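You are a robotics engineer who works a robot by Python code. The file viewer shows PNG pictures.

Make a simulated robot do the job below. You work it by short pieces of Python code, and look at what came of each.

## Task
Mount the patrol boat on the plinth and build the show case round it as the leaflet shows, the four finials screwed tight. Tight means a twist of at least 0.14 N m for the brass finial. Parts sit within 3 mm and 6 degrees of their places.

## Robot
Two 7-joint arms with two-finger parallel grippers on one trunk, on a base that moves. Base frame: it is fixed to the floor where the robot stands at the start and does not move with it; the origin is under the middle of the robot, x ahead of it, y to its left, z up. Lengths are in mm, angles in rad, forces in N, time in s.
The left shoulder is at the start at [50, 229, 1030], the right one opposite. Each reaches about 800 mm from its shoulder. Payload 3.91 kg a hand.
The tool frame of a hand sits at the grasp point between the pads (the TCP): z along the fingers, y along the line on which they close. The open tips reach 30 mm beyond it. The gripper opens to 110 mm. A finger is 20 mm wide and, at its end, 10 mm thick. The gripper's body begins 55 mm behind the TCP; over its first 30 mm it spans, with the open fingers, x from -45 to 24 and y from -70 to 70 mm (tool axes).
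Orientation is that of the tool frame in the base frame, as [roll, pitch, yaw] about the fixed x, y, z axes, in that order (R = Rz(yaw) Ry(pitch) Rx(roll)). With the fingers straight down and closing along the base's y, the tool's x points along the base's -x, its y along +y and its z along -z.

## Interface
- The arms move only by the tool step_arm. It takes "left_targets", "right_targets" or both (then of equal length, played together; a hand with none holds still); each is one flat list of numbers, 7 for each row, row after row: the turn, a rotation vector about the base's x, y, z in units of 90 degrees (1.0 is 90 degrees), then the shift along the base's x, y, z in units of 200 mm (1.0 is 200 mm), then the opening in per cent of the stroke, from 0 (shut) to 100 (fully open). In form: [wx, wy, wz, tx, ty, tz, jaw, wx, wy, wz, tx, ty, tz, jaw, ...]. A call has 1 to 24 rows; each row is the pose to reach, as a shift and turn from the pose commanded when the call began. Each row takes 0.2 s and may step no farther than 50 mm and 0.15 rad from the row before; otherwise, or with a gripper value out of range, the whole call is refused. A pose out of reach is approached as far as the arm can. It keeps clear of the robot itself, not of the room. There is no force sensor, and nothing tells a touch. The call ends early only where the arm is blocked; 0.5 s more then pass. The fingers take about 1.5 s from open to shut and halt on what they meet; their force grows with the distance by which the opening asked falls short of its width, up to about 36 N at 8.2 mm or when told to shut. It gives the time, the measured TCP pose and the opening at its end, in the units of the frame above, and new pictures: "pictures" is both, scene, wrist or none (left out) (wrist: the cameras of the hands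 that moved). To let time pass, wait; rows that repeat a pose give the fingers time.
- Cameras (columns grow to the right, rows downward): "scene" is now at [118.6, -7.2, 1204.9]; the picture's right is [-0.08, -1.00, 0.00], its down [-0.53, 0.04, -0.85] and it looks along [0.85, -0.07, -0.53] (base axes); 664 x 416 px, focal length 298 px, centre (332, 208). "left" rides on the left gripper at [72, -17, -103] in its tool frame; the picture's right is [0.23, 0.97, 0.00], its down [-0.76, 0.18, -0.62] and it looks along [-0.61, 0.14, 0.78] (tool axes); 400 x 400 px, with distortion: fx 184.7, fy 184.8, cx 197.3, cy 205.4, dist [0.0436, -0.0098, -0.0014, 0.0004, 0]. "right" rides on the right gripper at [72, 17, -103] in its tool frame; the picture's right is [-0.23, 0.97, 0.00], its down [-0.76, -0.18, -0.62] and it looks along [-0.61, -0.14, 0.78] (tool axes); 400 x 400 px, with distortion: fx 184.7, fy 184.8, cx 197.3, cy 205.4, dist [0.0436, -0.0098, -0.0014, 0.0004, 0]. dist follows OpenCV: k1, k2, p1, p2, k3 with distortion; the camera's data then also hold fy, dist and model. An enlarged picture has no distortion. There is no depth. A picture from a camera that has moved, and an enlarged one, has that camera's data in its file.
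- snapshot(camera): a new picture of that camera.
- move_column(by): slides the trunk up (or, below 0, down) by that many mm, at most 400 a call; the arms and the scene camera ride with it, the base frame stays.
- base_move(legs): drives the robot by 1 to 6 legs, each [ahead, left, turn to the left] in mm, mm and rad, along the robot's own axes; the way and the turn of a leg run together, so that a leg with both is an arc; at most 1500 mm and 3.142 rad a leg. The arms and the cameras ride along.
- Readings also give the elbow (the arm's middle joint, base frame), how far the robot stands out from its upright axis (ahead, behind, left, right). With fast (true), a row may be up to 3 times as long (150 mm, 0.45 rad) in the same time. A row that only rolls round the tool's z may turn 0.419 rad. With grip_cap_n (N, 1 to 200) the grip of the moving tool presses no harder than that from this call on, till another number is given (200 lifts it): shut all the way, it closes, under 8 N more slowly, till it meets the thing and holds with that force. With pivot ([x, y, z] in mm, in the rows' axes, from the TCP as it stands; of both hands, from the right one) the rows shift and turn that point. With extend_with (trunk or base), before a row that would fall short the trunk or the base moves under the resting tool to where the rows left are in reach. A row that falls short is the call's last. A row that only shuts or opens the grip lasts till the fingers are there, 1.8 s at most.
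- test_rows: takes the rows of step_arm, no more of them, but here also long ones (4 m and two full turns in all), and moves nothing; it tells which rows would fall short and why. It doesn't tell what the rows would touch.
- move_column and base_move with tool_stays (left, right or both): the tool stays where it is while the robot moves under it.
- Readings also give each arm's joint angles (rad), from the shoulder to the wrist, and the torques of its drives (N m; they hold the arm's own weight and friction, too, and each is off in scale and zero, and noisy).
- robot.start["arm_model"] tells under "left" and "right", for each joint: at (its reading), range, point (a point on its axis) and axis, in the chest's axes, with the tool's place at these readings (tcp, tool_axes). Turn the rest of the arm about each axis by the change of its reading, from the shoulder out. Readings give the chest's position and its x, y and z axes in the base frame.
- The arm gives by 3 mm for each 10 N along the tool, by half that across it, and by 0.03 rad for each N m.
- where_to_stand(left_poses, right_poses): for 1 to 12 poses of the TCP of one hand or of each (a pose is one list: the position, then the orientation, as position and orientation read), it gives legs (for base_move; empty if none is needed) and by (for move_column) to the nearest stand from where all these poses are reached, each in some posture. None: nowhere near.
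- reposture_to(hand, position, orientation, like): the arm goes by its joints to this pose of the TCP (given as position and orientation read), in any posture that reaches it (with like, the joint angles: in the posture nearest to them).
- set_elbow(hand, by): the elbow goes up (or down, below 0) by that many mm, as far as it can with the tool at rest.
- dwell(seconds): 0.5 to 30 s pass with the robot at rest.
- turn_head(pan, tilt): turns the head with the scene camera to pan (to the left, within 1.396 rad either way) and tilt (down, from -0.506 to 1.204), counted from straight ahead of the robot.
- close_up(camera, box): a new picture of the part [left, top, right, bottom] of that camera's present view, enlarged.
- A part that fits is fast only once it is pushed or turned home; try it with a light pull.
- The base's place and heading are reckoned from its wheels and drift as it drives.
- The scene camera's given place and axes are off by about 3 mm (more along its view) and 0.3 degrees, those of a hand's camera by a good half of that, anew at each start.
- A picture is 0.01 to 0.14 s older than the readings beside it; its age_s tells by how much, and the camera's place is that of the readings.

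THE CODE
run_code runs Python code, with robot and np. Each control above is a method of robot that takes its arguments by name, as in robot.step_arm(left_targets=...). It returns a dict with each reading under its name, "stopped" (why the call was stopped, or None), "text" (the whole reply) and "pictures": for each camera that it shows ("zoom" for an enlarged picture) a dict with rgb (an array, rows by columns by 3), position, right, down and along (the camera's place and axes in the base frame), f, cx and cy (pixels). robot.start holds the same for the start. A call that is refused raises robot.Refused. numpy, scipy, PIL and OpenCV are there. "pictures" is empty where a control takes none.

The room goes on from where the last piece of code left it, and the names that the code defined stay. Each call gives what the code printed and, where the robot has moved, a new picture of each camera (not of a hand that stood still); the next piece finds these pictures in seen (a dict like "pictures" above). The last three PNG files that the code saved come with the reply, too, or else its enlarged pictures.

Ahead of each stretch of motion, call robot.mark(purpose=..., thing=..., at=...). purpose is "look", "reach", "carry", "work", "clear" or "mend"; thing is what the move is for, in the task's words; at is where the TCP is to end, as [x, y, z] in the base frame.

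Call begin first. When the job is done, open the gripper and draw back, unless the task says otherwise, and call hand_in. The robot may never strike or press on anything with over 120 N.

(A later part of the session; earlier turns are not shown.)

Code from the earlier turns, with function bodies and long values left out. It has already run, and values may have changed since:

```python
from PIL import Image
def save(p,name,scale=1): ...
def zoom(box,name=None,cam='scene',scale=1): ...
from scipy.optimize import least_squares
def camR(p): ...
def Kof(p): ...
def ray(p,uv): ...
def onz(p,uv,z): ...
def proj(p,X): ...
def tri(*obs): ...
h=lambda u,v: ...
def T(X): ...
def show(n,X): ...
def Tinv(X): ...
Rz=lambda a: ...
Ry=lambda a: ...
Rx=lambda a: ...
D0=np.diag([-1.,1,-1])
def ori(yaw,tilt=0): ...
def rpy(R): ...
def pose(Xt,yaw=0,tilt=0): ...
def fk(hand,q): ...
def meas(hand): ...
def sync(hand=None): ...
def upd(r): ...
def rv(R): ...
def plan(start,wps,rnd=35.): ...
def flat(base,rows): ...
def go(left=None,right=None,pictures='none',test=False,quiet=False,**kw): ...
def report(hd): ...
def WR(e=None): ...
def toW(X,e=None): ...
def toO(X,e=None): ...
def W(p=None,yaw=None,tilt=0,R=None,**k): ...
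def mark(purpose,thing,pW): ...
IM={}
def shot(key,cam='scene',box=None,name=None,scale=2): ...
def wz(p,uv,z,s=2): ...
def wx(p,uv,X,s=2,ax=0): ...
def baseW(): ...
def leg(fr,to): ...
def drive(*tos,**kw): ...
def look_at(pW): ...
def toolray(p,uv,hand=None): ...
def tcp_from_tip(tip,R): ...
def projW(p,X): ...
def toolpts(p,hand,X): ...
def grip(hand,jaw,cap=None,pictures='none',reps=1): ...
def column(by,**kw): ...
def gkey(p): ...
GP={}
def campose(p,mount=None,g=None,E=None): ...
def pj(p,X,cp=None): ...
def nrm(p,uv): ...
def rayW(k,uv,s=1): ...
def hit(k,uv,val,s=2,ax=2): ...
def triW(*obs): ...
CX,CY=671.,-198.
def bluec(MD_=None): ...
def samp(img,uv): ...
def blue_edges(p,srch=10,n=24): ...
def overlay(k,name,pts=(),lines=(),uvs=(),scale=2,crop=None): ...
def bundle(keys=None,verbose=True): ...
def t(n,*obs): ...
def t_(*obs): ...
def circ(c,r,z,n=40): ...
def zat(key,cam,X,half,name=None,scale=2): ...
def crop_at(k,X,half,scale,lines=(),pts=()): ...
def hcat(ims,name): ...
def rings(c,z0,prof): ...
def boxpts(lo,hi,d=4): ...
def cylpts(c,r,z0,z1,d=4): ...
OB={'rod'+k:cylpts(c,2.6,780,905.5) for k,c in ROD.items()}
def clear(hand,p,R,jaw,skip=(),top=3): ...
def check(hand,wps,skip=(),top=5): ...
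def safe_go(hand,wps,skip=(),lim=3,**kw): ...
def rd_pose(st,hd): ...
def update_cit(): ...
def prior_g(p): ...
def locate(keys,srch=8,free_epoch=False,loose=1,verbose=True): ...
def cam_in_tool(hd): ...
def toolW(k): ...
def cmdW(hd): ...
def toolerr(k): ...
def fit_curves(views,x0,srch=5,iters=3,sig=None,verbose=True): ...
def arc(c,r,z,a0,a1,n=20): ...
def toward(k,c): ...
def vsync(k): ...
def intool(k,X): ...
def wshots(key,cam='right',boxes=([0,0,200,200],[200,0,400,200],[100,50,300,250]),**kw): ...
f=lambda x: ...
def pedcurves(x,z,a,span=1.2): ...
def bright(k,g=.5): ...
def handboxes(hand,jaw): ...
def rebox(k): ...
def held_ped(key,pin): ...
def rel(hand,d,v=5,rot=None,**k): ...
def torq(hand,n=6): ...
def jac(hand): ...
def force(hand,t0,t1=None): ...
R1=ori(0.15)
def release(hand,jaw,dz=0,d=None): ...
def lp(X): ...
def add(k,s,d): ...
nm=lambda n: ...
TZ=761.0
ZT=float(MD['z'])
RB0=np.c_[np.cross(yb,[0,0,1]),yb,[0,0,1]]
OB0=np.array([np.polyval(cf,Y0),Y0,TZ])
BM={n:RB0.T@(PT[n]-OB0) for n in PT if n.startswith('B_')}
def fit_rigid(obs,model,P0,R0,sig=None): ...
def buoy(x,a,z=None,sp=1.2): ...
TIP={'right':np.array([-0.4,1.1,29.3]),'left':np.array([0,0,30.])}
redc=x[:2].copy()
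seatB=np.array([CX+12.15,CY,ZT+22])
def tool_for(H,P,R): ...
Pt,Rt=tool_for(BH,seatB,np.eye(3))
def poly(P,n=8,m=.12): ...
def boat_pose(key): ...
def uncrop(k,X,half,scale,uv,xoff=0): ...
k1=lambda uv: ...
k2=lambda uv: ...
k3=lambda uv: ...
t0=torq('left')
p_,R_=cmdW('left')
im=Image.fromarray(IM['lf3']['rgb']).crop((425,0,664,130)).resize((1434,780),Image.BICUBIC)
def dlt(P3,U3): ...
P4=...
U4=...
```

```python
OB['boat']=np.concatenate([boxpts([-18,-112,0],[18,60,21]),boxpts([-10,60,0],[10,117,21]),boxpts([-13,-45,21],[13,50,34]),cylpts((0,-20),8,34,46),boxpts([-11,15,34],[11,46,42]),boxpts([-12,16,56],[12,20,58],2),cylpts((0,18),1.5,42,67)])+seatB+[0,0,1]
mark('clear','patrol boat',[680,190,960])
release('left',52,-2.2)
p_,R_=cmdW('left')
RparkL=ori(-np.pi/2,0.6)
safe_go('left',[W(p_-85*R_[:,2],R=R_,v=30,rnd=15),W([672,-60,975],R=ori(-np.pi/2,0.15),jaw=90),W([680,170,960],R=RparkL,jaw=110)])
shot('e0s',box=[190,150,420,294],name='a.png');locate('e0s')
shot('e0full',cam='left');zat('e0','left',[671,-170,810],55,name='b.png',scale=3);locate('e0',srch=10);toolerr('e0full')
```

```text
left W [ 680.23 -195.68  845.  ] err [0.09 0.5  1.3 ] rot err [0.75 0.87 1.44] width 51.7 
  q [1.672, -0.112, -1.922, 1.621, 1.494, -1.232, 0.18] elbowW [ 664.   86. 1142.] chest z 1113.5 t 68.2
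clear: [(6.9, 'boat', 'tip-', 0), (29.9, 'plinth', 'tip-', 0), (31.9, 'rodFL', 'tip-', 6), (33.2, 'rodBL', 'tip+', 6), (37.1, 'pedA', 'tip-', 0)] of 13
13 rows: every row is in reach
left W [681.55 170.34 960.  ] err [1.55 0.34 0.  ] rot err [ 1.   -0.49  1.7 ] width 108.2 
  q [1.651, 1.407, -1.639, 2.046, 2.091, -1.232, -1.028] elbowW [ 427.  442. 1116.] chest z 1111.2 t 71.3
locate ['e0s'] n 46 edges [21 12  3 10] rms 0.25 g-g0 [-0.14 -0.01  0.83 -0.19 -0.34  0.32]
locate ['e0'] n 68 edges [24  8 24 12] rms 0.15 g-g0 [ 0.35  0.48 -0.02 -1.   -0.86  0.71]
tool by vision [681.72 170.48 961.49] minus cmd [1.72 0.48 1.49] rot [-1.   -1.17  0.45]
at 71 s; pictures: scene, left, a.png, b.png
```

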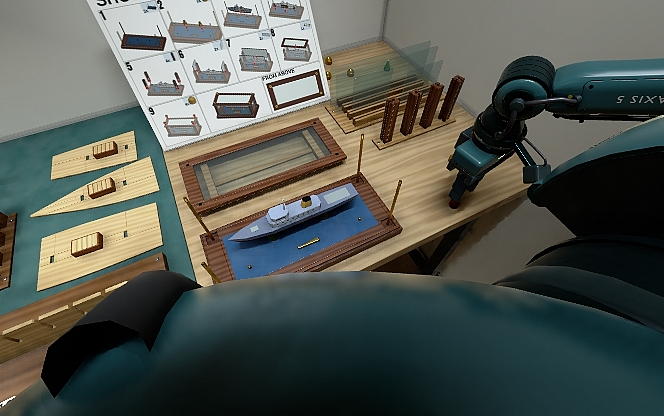

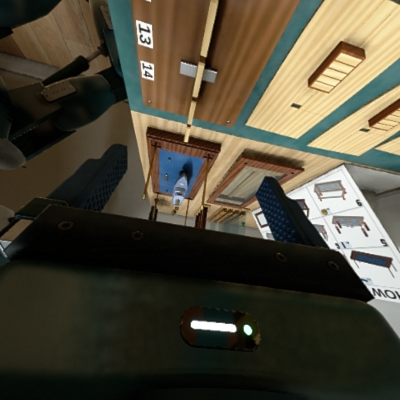

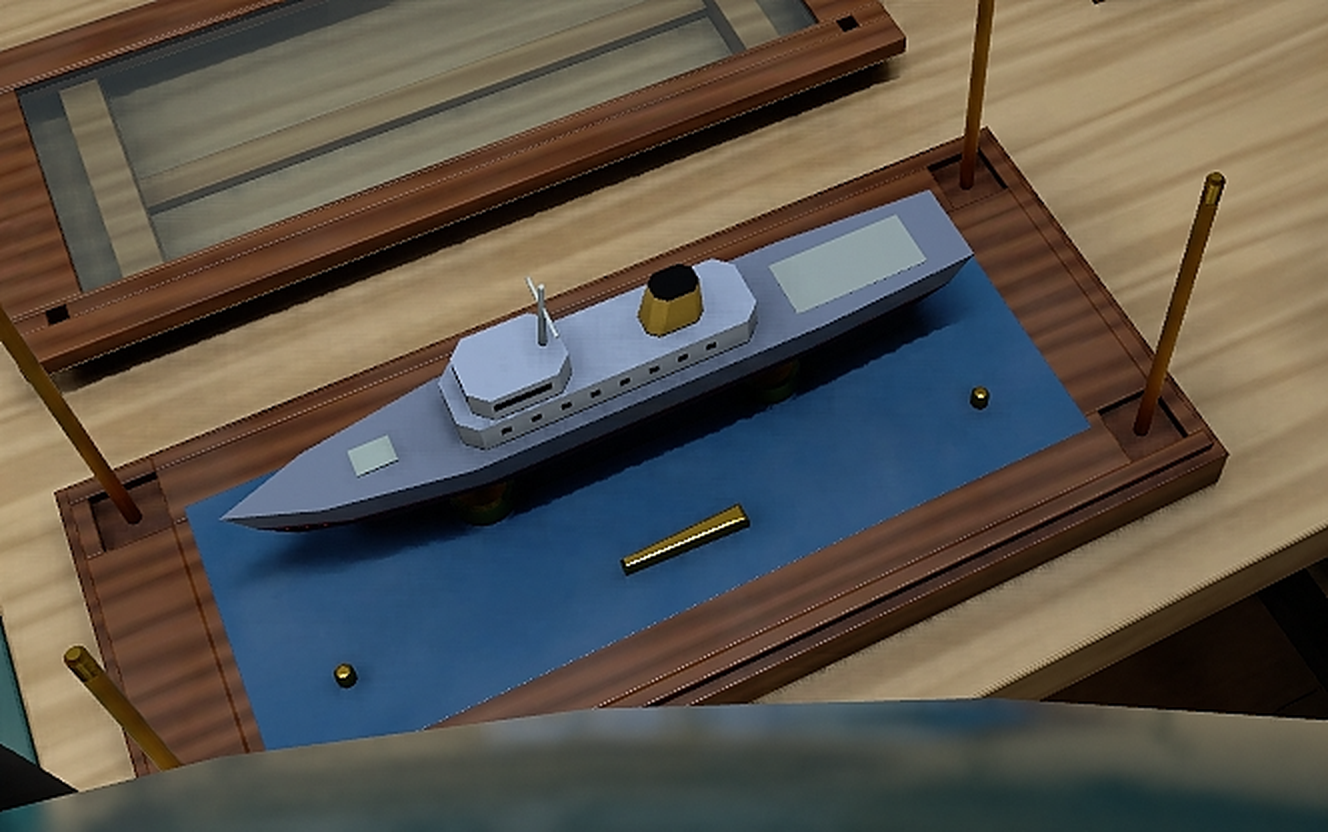

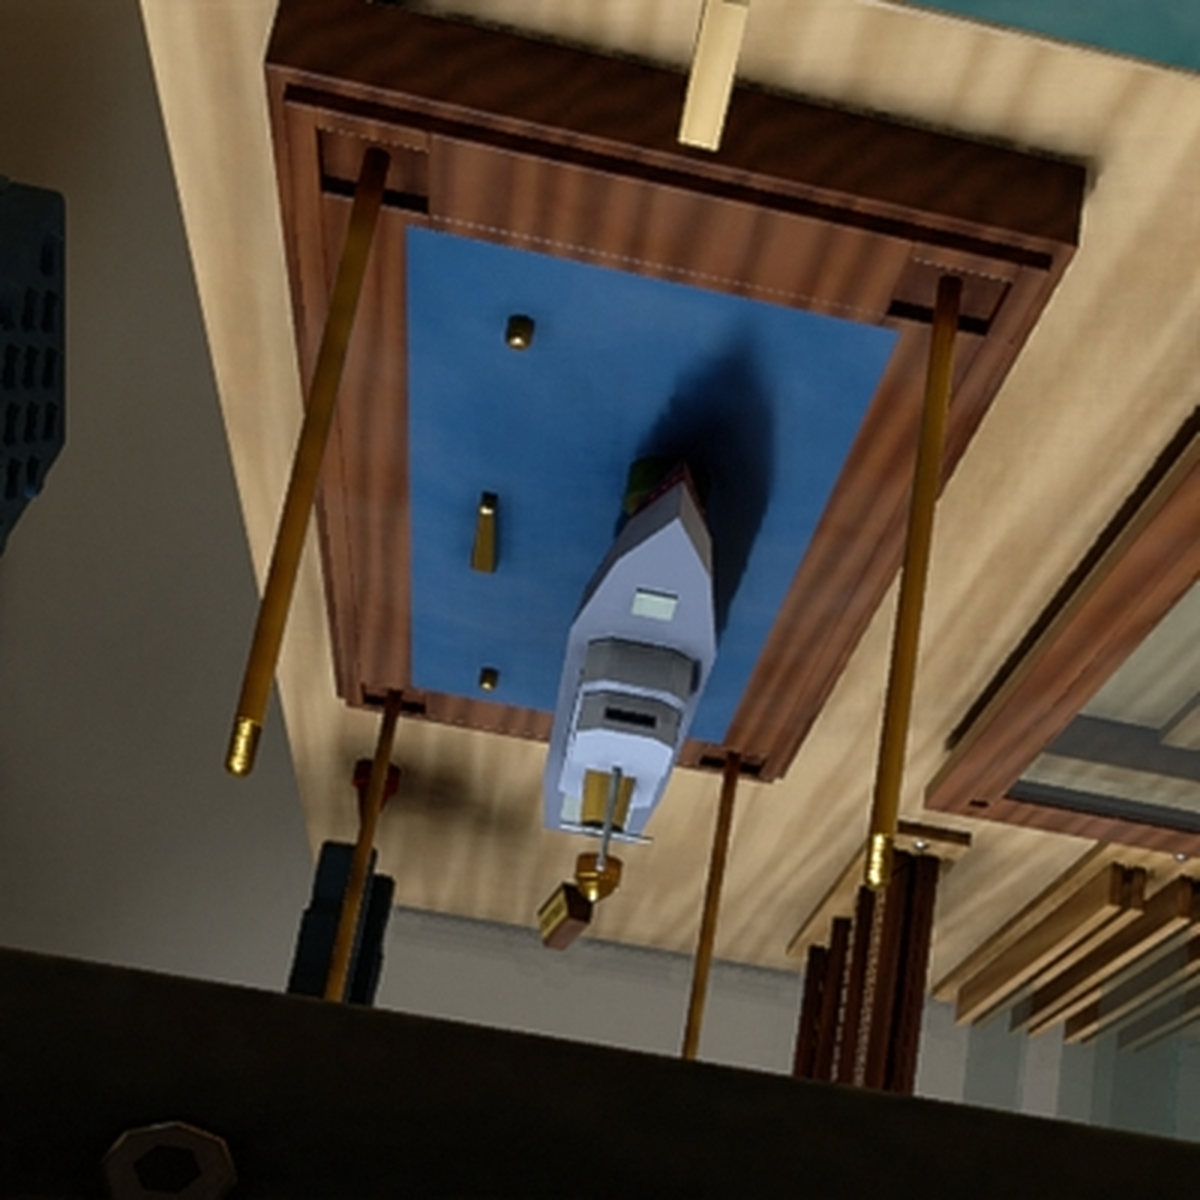

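```python
for n,a,b,m in [('bow',(220,519),(679,516),BM['B_bow']),('hatch',(373,456),(655,606),[0,73.85,21.7]),('mast foot',(541,344),(616,770),BM['B_mast_foot']),('mast top',(541,287),(602,868),BM['B_mast_top']),('stern near',(975,254),(545,828),[-13.7,-112,20.9])]:
    X,e=triW(('e0s',a,2),('e0',b,3));print(n,X-seatB-m,e)
t('rodFL top',('e0s',(76,656),2),('e0',(238,772),3))
t('fin4 top',('w0parts',(664,300),2),('e0',(596,899),3))
```

```text
bow [0.2  0.22 0.7 ] [0.2, 0.2]
hatch [ 0.23 -0.2   0.83] [0.1, 0.1]
mast foot [-0.16  0.48  1.81] [0.1, 0.1]
mast top [ 0.81 -0.25  0.36] [0.1, 0.1]
stern near [ 0.37 -0.81  0.62] [0.1, 0.1]
rodFL top [614.97 -52.46 904.64] rel [-56.03 145.54 904.64] [0.1, 0.1]
fin4 top [ 698.64 -572.11  777.39] rel [  27.64 -374.11  777.39] [0.7, 0.7]
at 71 s; pictures: none, as the robot has not moved
```

```python
def tool_at_tip(hand,tip,R): return np.array(tip,float)-R@TIP[hand]
vsync('r0full')
gp=tool_at_tip('right',[*redc,TZ+0.7],R1)
mark('reach','red buoy',gp)
go(right=[W(gp,R=R1,v=14,jaw=27)])
grip('right',0,cap=9)
shot('r1full',cam='right');shot('r1q',cam='right',box=[300,100,400,220]);locate('r1q');toolerr('r1full')
BOX=[150,135,240,225]
def bsave(k,name,scale=2,g=.55): 
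    a=IM[k]['rgb'];Image.fromarray((255*(a/255.)**g).astype(np.uint8)).resize((int(a.shape[1]*scale),int(a.shape[0]*scale)),Image.LANCZOS).save(name)
shot('r1',cam='right',box=BOX);a=toward('r1',redc)
x=fit_curves([('r1',lambda x:buoy([x[0],x[1],9.09,9.12],a,sp=.9))],redc,srch=6)
HOLD=intool('r1full',[x[0],x[1],TZ]);print('HOLD',HOLD)
mark('carry','red buoy',[645,-94,815])
rel('right',[3,0,8],v=4)
upd(robot.dwell(seconds=0.8));report('right')
shot('r2',cam='right',box=BOX)
bsave('r1','a.png');bsave('r2','b.png')
```

```text
right W [ 601.7  -494.79  791.7 ] err [-0.37  0.58  0.7 ] rot err [ 0.14  3.05 -0.25] width 27.2 
  q [0.929, 1.621, -1.429, 2.157, -1.838, 1.143, -2.69] elbowW [ 367. -633. 1110.] chest z 1111.2 t 72.5
right W [ 601.23 -494.96  791.7 ] err [-0.84  0.41  0.7 ] rot err [ 0.14  3.05 -0.25] width 17.3 
  q [0.927, 1.623, -1.429, 2.159, -1.838, 1.143, -2.69] elbowW [ 369. -632. 1115.] chest z 1111.2 t 73.7
locate ['r1q'] n 0 edges [0 0 0 0] rms - g-g0 [0. 0. 0. 0. 0. 0.]
tool by vision [ 602.09 -495.27  791.68] minus cmd [0.01 0.11 0.68] rot [-0.32  2.71 -0.61]
fit [ 601.3  -494.02] med 0.12
HOLD [ 0.52  1.35 30.69]
right W [ 606.28 -494.21  799.7 ] err [1.2  1.17 0.7 ] rot err [ 0.14  3.05 -0.25] width 17.3 
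  q [0.941, 1.627, -1.41, 2.162, -1.817, 1.168, -2.697] elbowW [ 369. -632. 1114.] chest z 1111.2 t 74.8
right W [ 606.31 -494.11  799.5 ] err [1.23 1.27 0.5 ] rot err [ 0.14  3.05 -0.25] width 17.3 
  q [0.941, 1.627, -1.41, 2.162, -1.817, 1.168, -2.697] elbowW [ 369. -632. 1114.] chest z 1111.2 t 75.6
at 76 s; pictures: scene, right, a.png, b.png
```

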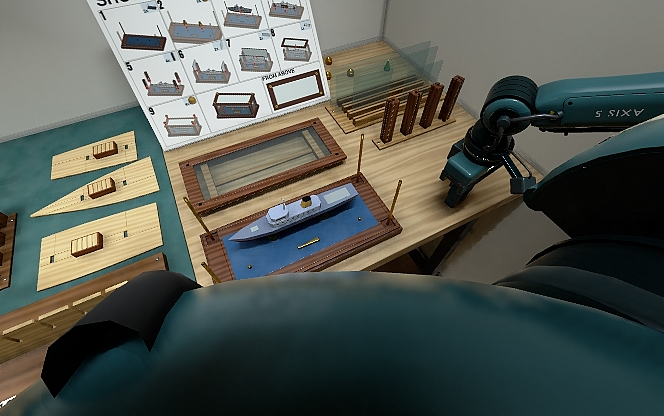

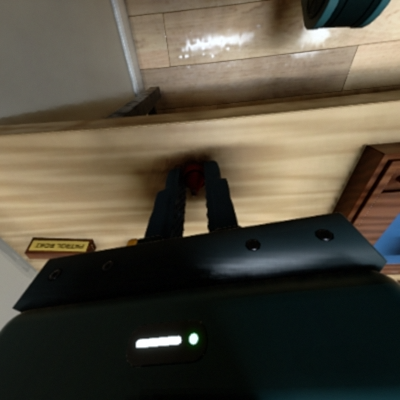

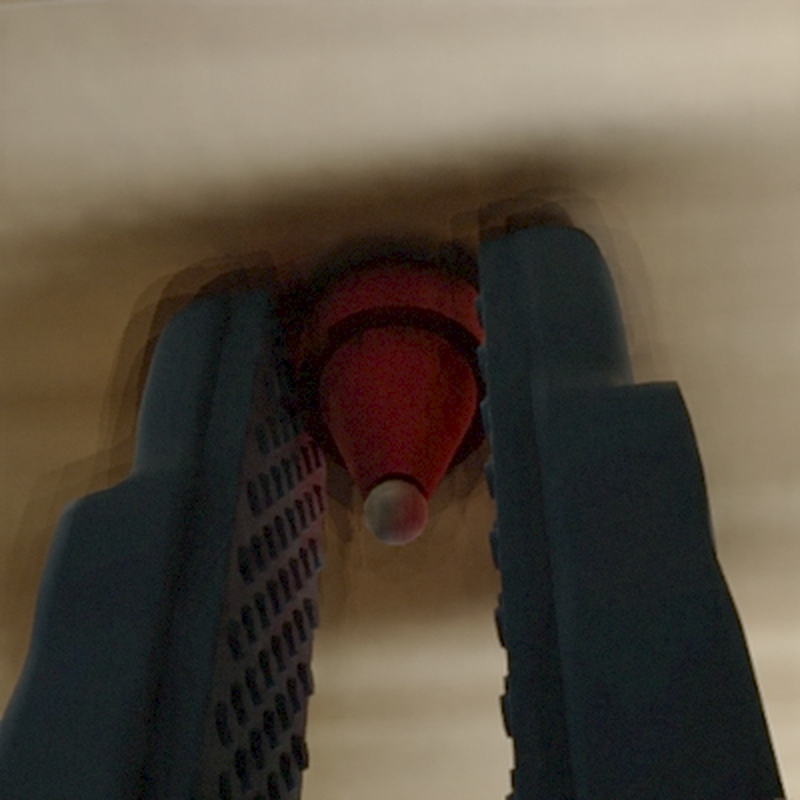

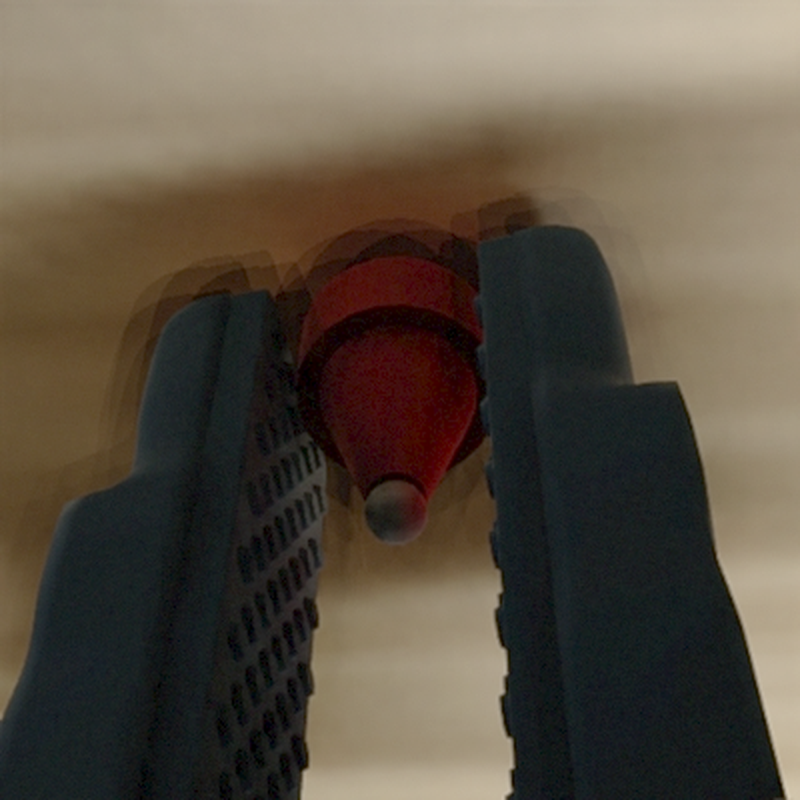

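```python
del OB['red']
pinL=np.array([CX-26.03,CY+104.05]);pinR=np.array([CX-26.03,CY-104.05])
Rr_=ori(-0.4);tg=np.r_[pinL,ZT]-Rr_@HOLD
mark('carry','red buoy',tg)
safe_go('right',[W([625,-475,845],R=R1,v=30),W([652,-400,868],R=ori(0.05),v=34),W([650,-290,868],R=ori(0),v=34),W([640,-125,862],R=ori(-0.3),v=34,rnd=20),W(tg+[0,0,28],R=Rr_,v=20,rnd=10),W(tg+[0,0,8.5],R=Rr_,v=10)])
def held_buoy(key,pin):
    wshots(key);P_,R_=toolW(key+'full');c=P_+R_@HOLD
    shot(key,cam='right',box=BOX);a=toward(key,c)
    f=lambda x:buoy([x[0],x[1],9.09,9.12],a,c[2],.9)
    x=fit_curves([(key,f)],c[:2],srch=4);print('pred',c-[*pin,ZT],'base off',x[:2]-pin)
    overlay(bright(key),'a.png',lines=f(x)+rings(pin,ZT,[(2.7,0)]),scale=2);IM.pop('_b');return x,c[2]
x,zz=held_buoy('r3',pinL)
zat('r3L','left',[*pinL,795],20,name='b.png')
```

```text
clear: [(9.5, 'plinth', 'tip+', 16), (10.7, 'boat', 'tip-', 7), (13.8, 'table', 'tip-', 0), (14.0, 'rodFR', 'rail', 4), (16.1, 'rodFL', 'body', 15)] of 17
17 rows: every row is in reach
right W [643.83 -94.51 823.9 ] err [-1.09  0.88  0.36] rot err [ 5.93 -0.33  3.56] width 17.3 
  q [1.162, 0.312, -1.494, 1.957, -1.953, 1.658, -1.127] elbowW [ 638. -397.  995.] chest z 1111.0 t 79.4
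locate ['r3q0', 'r3q1', 'r3q2'] n 33 edges [20  0  2 11] rms 0.16 g-g0 [-0.51  0.27  0.44 -0.1  -0.65  0.36]
tool by vision [644.22 -96.24 823.23] minus cmd [-0.7  -0.85 -0.31] rot [6.11 0.22 2.47]
fit [644.18 -94.6 ] med 0.12
pred [-0.71 -0.66  8.2 ] base off [-0.79 -0.65]
at 79 s; pictures: scene, right, a.png, b.png
```

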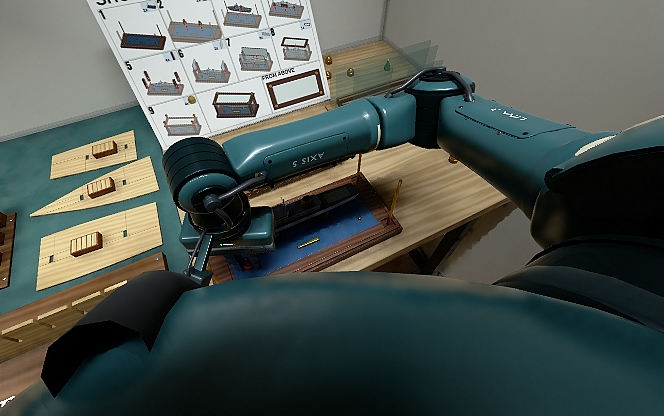

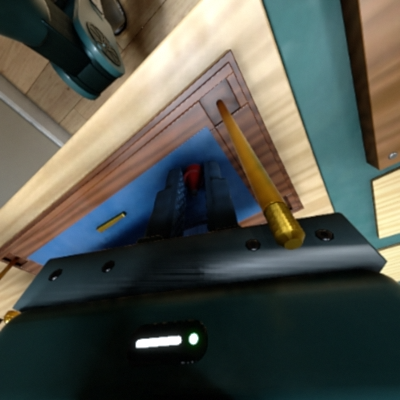

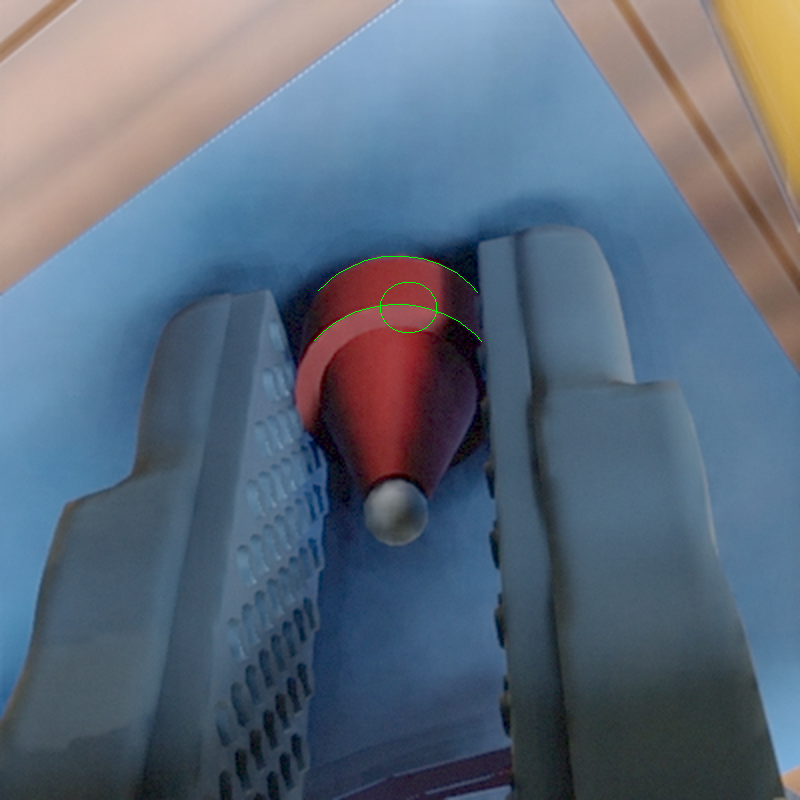

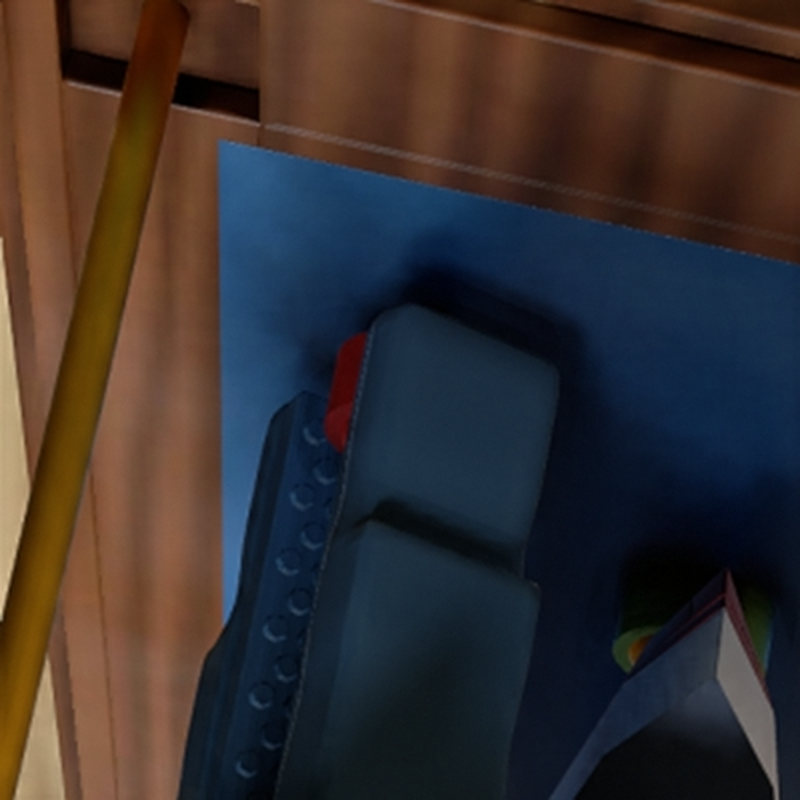

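```python
t0=torq('right');mark('work','red buoy',tg)
p_=cmdW('right')[0]
go(right=[W(p_+[0.85,0.6,-1.8],v=2),W(p_+[0.85,0.6,-(zz-ZT)-3.3],v=3)])
force('right',t0)
x,zz=held_buoy('r4',pinL)
```

```text
right W [645.11 -94.07 815.1 ] err [-0.66  0.72  3.06] rot err [5.4  0.99 5.56] width 17.4 
  q [1.152, 0.311, -1.506, 1.939, -1.967, 1.642, -1.14] elbowW [ 636. -398.  986.] chest z 1111.2 t 80.8
dtau [-0.47 -0.5  -0.88 -1.08 -0.52 -0.38 -0.02] force by hand [ 2.57  2.25 -5.01]
locate ['r4q0', 'r4q1', 'r4q2'] n 26 edges [18  0  2  6] rms 0.11 g-g0 [-0.01 -0.01 -0.04  0.06 -0.2   0.4 ]
tool by vision [645.24 -95.51 814.92] minus cmd [-0.53 -0.72  2.88] rot [6.11 1.67 4.98]
fit [645.29 -94.1 ] med 0.35
pred [ 0.26  0.07 -0.11] base off [ 0.32 -0.15]
at 81 s; pictures: scene, right, a.png
```

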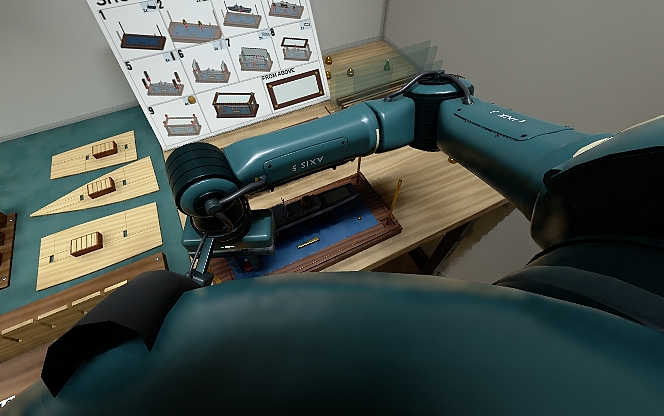

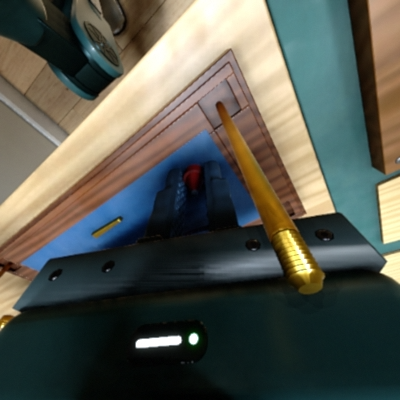

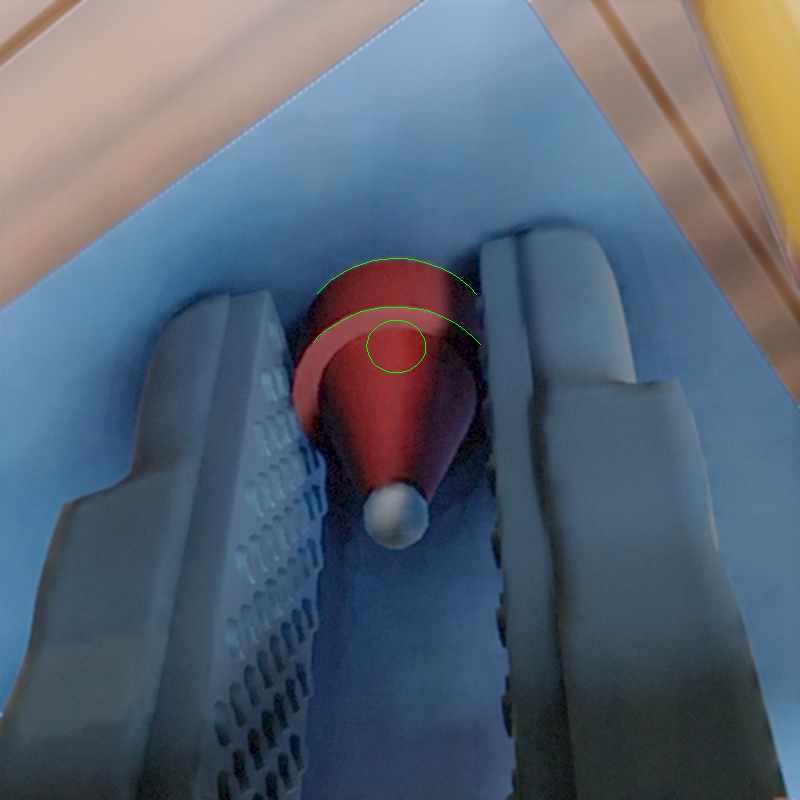

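```python
def line_xy(*obs):
    A=[];b=[]
    for k,uv,s in obs:
        o,d=rayW(k,uv,s);n=np.array([-d[1],d[0]]);n/=np.linalg.norm(n);A.append(n);b.append(n@o[:2])
    x=np.linalg.lstsq(np.array(A),np.array(b),rcond=None)[0];return x,np.array(A)@x-b
hcat([crop_at('s0rack',[1212,-715,800],60,4),crop_at('b3rack',[1212,-715,800],60,4),crop_at('s2right',[1212,-715,800],60,4)],'a.png')
print(line_xy(('s0rack',(603,85),2),('b3rack',(379,60),2),('s2right',(1000,75),2),('b3full',(711,100),2)))
t('table corner',('s0rack',(594,187),2),('b3rack',(376,162),2),('s2right',(968,135),2))
for uv in [(900,55),(1320,405)]: print(hit('w0parts',uv,TZ))
for uv in [(0,397),(207,624)]: print(hit('r0plate',uv,TZ))
for n,uv in [('FLb',(814,319)),('FRb',(1013,261)),('BLb',(780,277))]: print(n,hit('w0parts',uv,TZ))
for n,uv in [('FLb',(645,307)),('FRb',(161,289)),('BLb',(674,388))]: print(n,hit('r0plate',uv,TZ))
```

```text
(array([1224.95, -718.52]), array([ 0.64, -1.88, -0.72,  1.96]))
table corner [1229.14 -721.23  753.74] rel [ 558.14 -523.23  753.74] [0.8, 1.1, 1.4]
[ 754.63 -713.69  761.  ]
[ 600.97 -715.94  761.  ]
[ 693.12 -714.92  761.  ]
[ 745.86 -714.37  761.  ]
FLb [ 684.21 -618.54  761.  ]
FRb [ 676.56 -682.2   761.  ]
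BLb [ 700.45 -621.    761.  ]
FLb [ 682.91 -617.73  761.  ]
FRb [ 674.78 -680.7   761.  ]
BLb [ 698.54 -619.75  761.  ]
at 81 s; pictures: a.png
```

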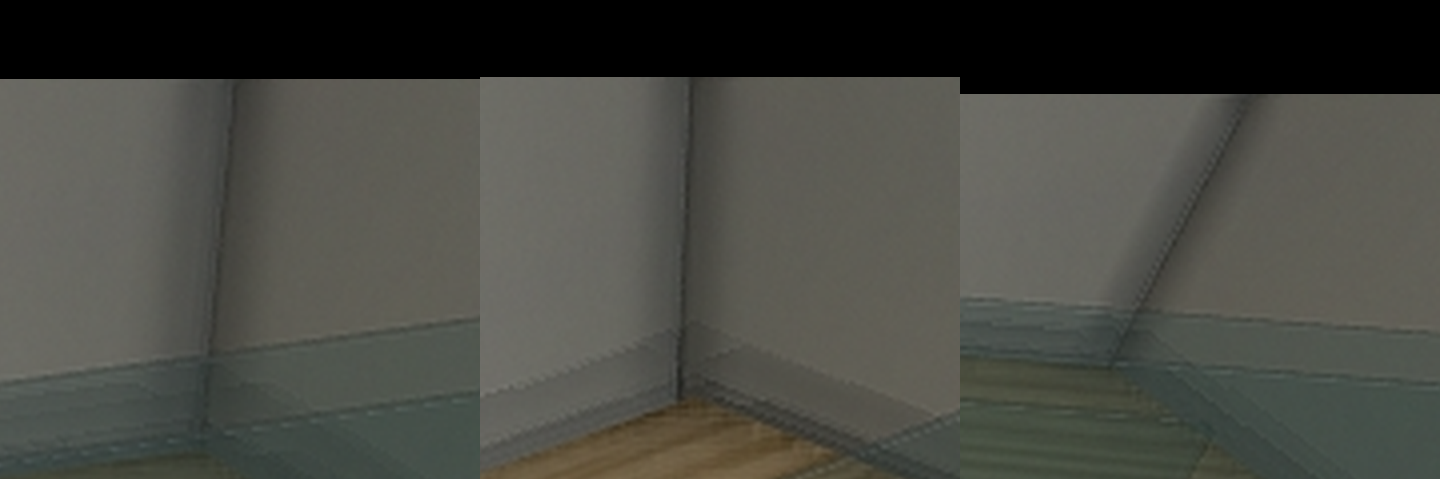

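```python
OB['redL']=np.concatenate([cylpts(pinL,9,ZT,ZT+9),cylpts(pinL,4,ZT+9,ZT+29)])
OB['fin4']=cylpts((698.5,-571.5),10,TZ,TZ+20)
def plate_pts(c,yaw,z): return boxpts([-8,-32,0],[8,32,17])@Rz(yaw).T+[c[0],c[1],z]
OB['plate']=plate_pts((687.7,-651),-0.125,TZ)
p_,R_=cmdW('right');mark('clear','red buoy',p_+[0,0,55])
release('right',27,3.0)
p_,R_=cmdW('right')
Rn=Rz(-0.125)@Rx(-0.07)@D0;print(Rn[:,2])
gp=tool_at_tip('right',[689,-651,TZ+4.5],Rn)
mark('reach','name plate',gp)
safe_go('right',[W(p_+[-2,0,55],R=R_,v=30,rnd=12),W([630,-150,915],R=ori(-0.3)),W([665,-350,955],R=ori(-.2),jaw=55),W([686,-590,915],R=Rn,jaw=76),W(gp-32*Rn[:,2],R=Rn,v=28)])
shot('n0full',cam='right');GP[gkey(IM['n0full'])]=prior_g(IM['n0full'])[0];toolerr('n0full')
shot('n0',cam='right',box=[115,90,275,250]);bsave('n0','a.png',3)
shot('n0plinth',box=[190,150,420,294],name='b.png');locate('n0plinth')
```

```text
right W [647.03 -93.61 816.2 ] err [1.26 1.18 1.16] rot err [ 7.1   2.42 -3.44] width 27.1 
  q [1.154, 0.307, -1.504, 1.937, -1.963, 1.646, -1.129] elbowW [ 639. -396.  989.] chest z 1111.0 t 81.5
[-0.01 -0.07 -1.  ]
clear: [(4.1, 'redL', 'tip+', 0), (5.6, 'wallR', 'body', 18), (6.7, 'plinth', 'tip+', 0), (9.0, 'boat', 'fing+', 0), (16.1, 'rodFL', 'body', 0)] of 19
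19 rows: every row is in reach
right W [ 688.12 -647.13  827.7 ] err [-0.88  0.65  0.97] rot err [ 1.16  5.9  -1.25] width 76.0 
  q [1.026, 1.506, -1.297, 1.553, -1.669, 1.318, -2.944] elbowW [ 402. -628. 1096.] chest z 1114.3 t 85.8
tool by vision [ 688.17 -648.35  827.88] minus cmd [-0.83 -0.57  1.15] rot [ 1.9  5.3 -1.1]
locate ['n0plinth'] n 46 edges [21 12  3 10] rms 0.34 g-g0 [-0.11  0.    0.77 -0.13 -0.32  0.19]
at 86 s; pictures: scene, right, a.png, b.png
```

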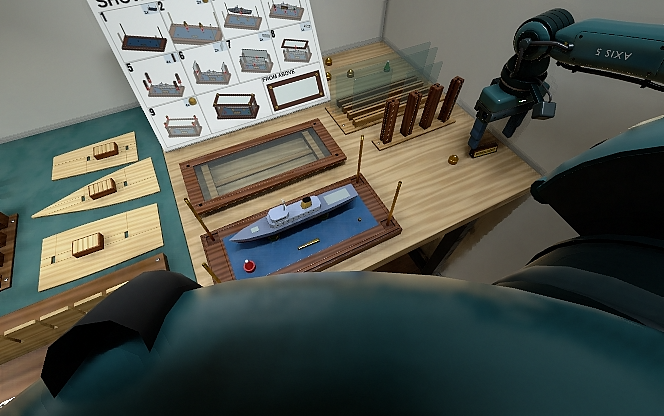

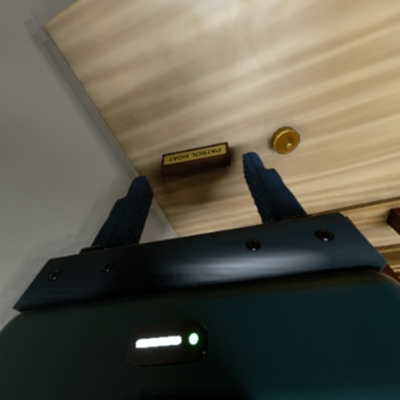

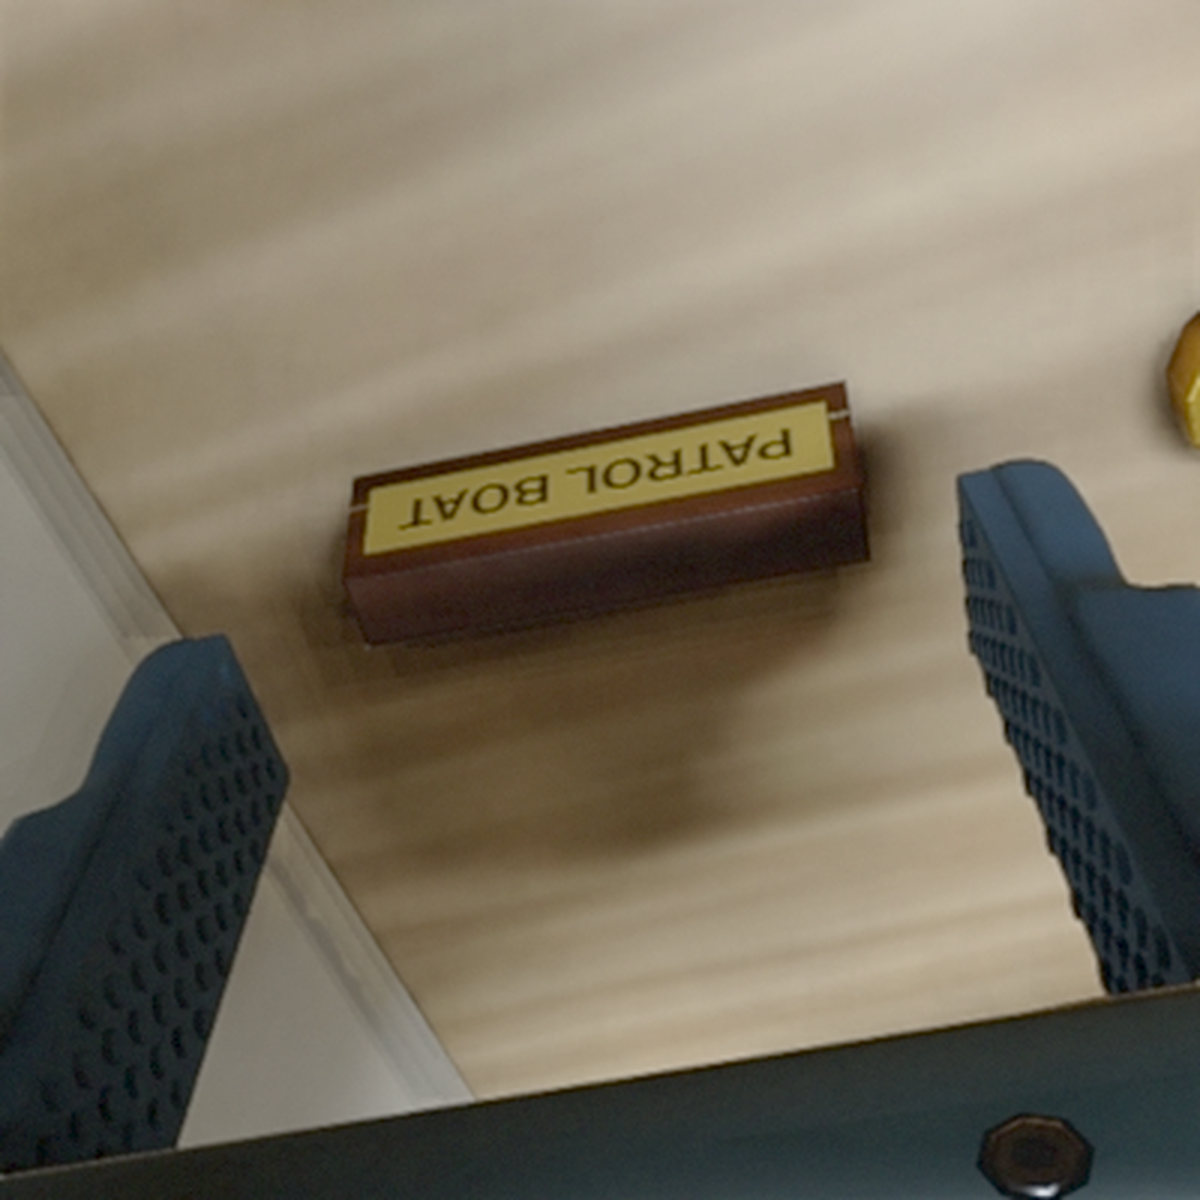

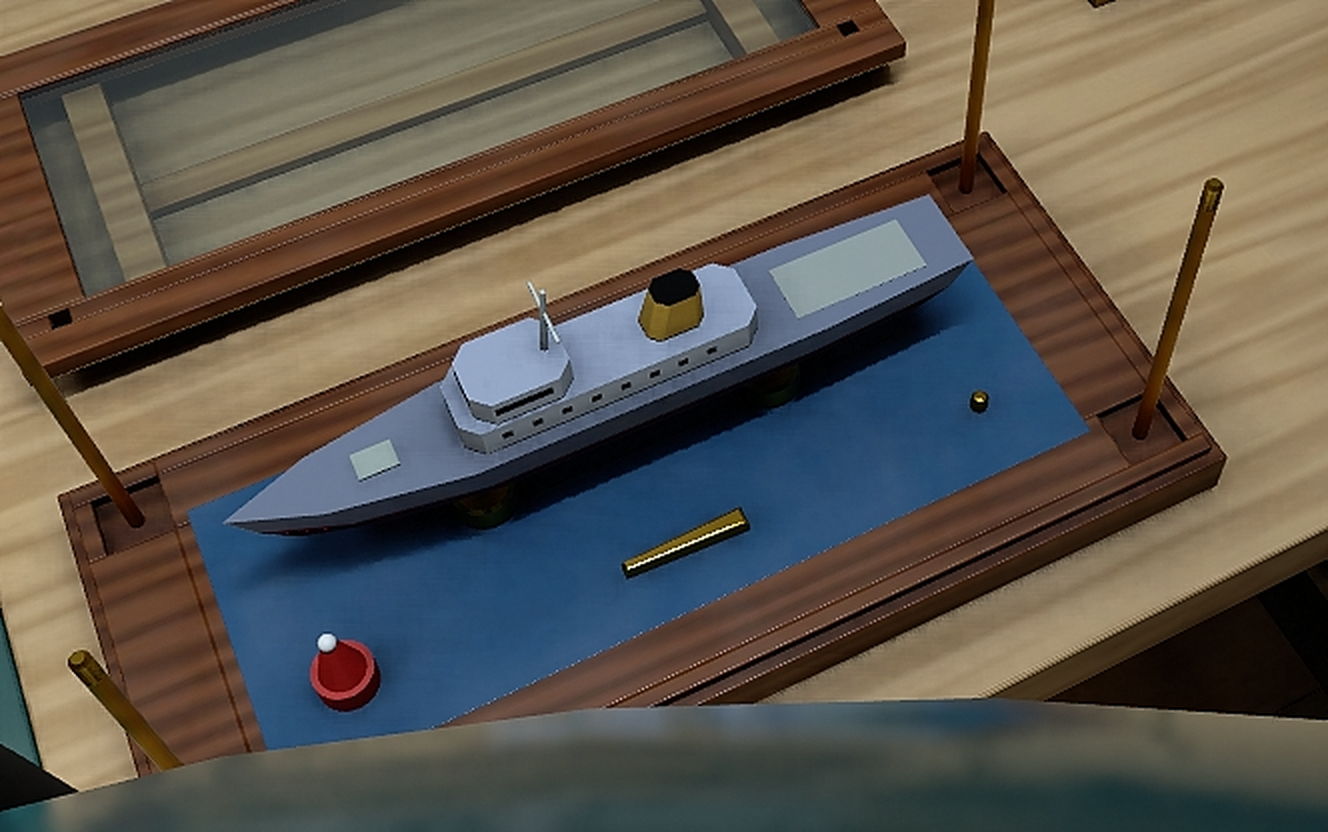

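```python
def plate_model(s):
    L,D,H,tf,tb,ly,l0,l1=s;f=lambda z:-D/2+(tf+D/2)*z/H-0.2
    return dict(FLb=[-D/2,L/2,0],FRb=[-D/2,-L/2,0],BLb=[D/2,L/2,0],FLt=[tf,L/2,H],FRt=[tf,-L/2,H],BLt=[tb,L/2,H],BRt=[tb,-L/2,H],lLb=[f(l0),ly,l0],lRb=[f(l0),-ly,l0],lLt=[f(l1),ly,l1],lRt=[f(l1),-ly,l1])
PO=[('w0parts',2,dict(FLb=(814,319),FRb=(1013,261),BLb=(780,277),BLt=(804,235),BRt=(1004,180),FRt=(1026,206),lLb=(824,306),lRb=(1006,254),lLt=(832,271),lRt=(1016,218))),
 ('r0plate',2,dict(FLb=(645,307),FRb=(161,289),BLb=(674,388),BLt=(627,480),BRt=(134,463),FRt=(103,411),FLt=(604,431),lLb=(616,328),lRb=(172,311),lLt=(592,405),lRt=(135,389))),
 ('n0',3,dict(FLb=(845,381),FRb=(353,478),FLt=(861,487),FRt=(344,579),BLt=(870,561),BRt=(366,645),lLb=(827,401),lRb=(369,490),lLt=(835,468),lRt=(362,556)))]
def res(x):
    m=plate_model(x[3:11]);r=[]
    for i,(k,s,d) in enumerate(PO):
        p=IM[k];g=GP[gkey(p)]+(x[11+6*(i-1):17+6*(i-1)] if i else 0)
        r.append((pj(p,np.array([m[n] for n in d])@Rz(x[2]).T+[x[0],x[1],TZ],campose(p,g=g))-np.array(list(d.values()))/s).ravel()/.5)
    return np.r_[np.concatenate(r),x[11:]/np.tile([.6,.6,.6,1.3,1.3,1.3],2)]
s=least_squares(res,np.r_[688,-651,-.125,64,16,17,-4,8,29,3,14,np.zeros(12)]);xs=s.x;print(xs[:11],xs[2],xs[11:],np.sqrt(np.mean(s.fun**2))*.5)
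GP[gkey(IM['n0'])]=GP[gkey(IM['n0'])]+xs[17:23];toolerr('n0full');PLM={n:np.array(v) for n,v in plate_model(xs[3:11]).items()}
shot('lf5',box=[205,85,275,129]);Image.fromarray(IM['lf5']['rgb']).resize((1660,1040),Image.BICUBIC).save('a.png')
```

```text
[ 688.04 -650.87   -0.13   63.49   15.87   16.69   -2.06    7.57   29.07    3.08   13.58] -0.12941761803159677 [-0.12  0.73  0.3  -0.62 -0.08 -0.58  0.25  0.3   0.13 -0.54  0.36 -0.2 ] 0.4292171531715087
tool by vision [ 688.63 -648.19  827.99] minus cmd [-0.37 -0.41  1.26] rot [ 1.87  4.77 -0.68]
at 86 s; pictures: a.png
```

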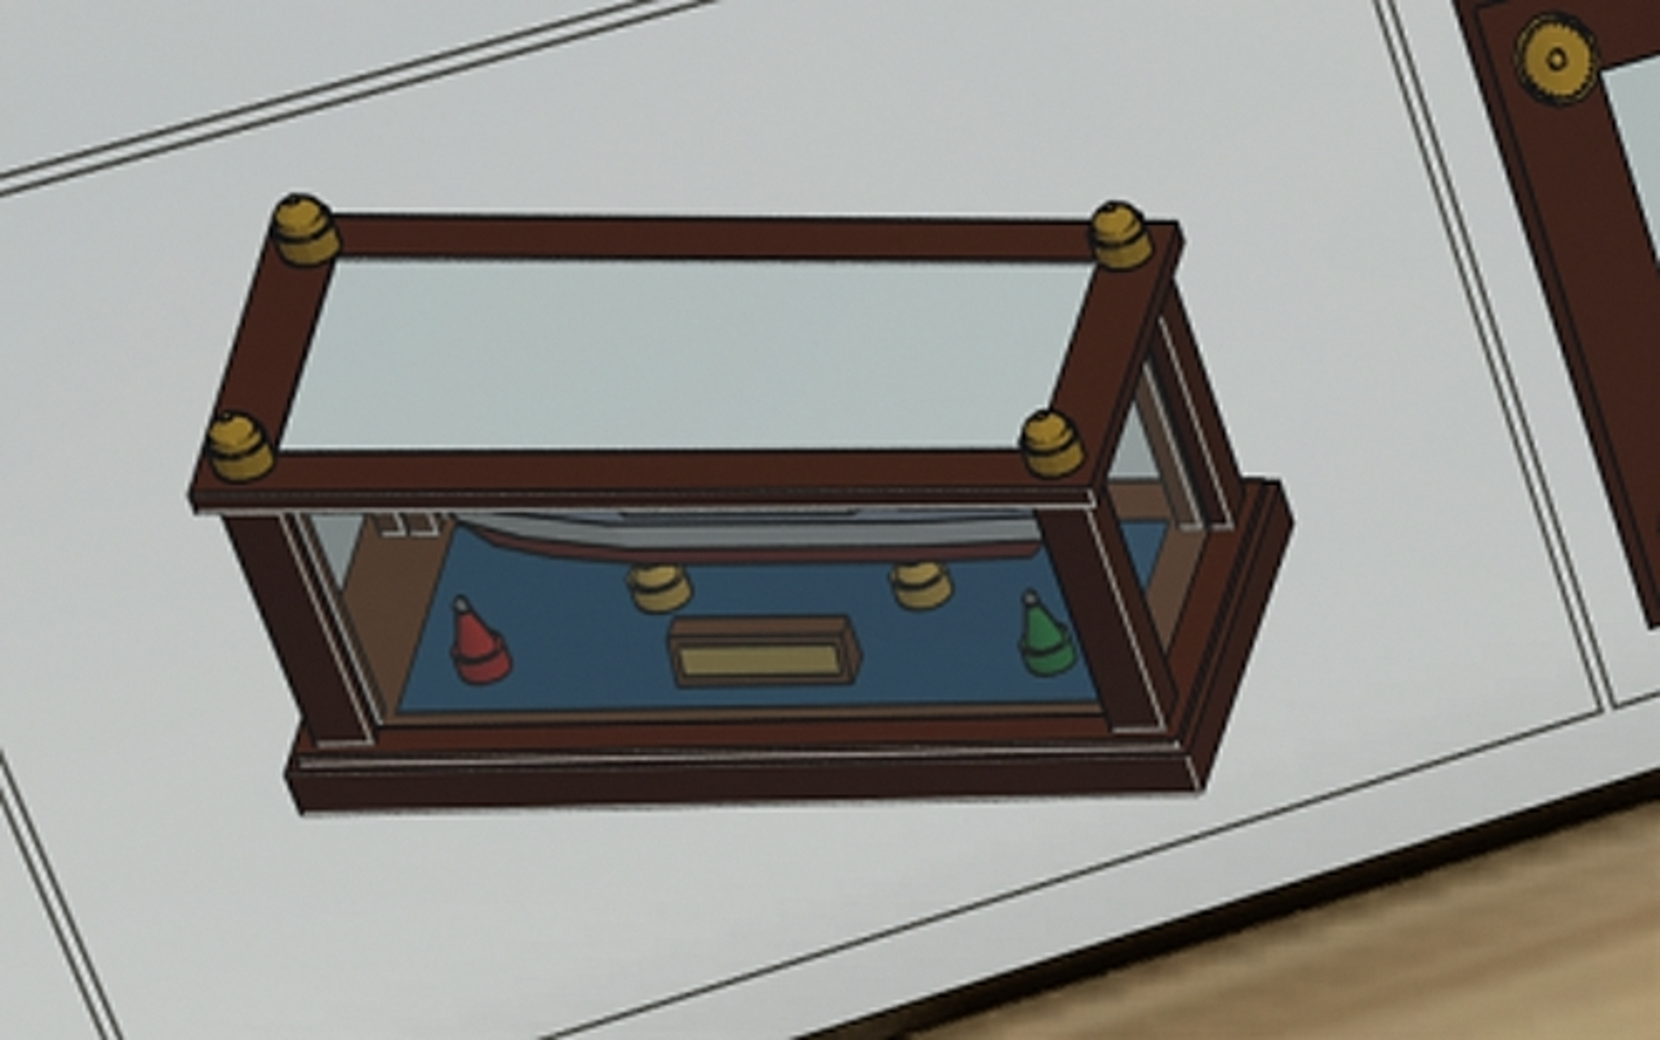

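```python
vsync('n0full')
Rn=Rz(-0.1294)@Rx(-0.07)@D0
cn=np.array([688.04,-650.87,TZ])+Rz(-.1294)@[1.2,0,0]
gp=tool_at_tip('right',cn+[0,-0.4,4.6],Rn)
print(clear('right',gp,Rn,74,skip=('plate',)))
go(right=[W(gp,R=Rn,v=14,jaw=73)])
grip('right',0,cap=14)
shot('n1full',cam='right');GP[gkey(IM['n1full'])]=prior_g(IM['n1full'])[0];toolerr('n1full')
NB=[130,115,260,245];shot('n1',cam='right',box=NB);bsave('n1','a.png',3)
zat('n1s','scene',cn+[0,0,10],35);bsave('n1s','b.png',2)
```

```text
[(1.6913376070299364, 'table', 'tip+'), (2.8677231313178027, 'wallR', 'body'), (4.062002349560771, 'wallR', 'fing-')]
right W [ 689.65 -650.01  795.1 ] err [0.69 0.42 0.19] rot err [-0.84 -1.91  4.15] width 75.5 
  q [0.97, 1.47, -1.328, 1.506, -1.681, 1.225, -2.946] elbowW [ 410. -629. 1090.] chest z 1114.3 t 87.4
right W [ 689.68 -649.91  795.1 ] err [0.72 0.52 0.19] rot err [-0.84 -1.91  4.15] width 64.1 
  q [0.97, 1.47, -1.328, 1.506, -1.681, 1.225, -2.948] elbowW [ 410. -629. 1090.] chest z 1114.3 t 88.3
tool by vision [ 689.62 -650.82  794.28] minus cmd [ 0.67 -0.39 -0.62] rot [-0.56 -0.81  3.67]
at 88 s; pictures: scene, right, a.png, b.png
```

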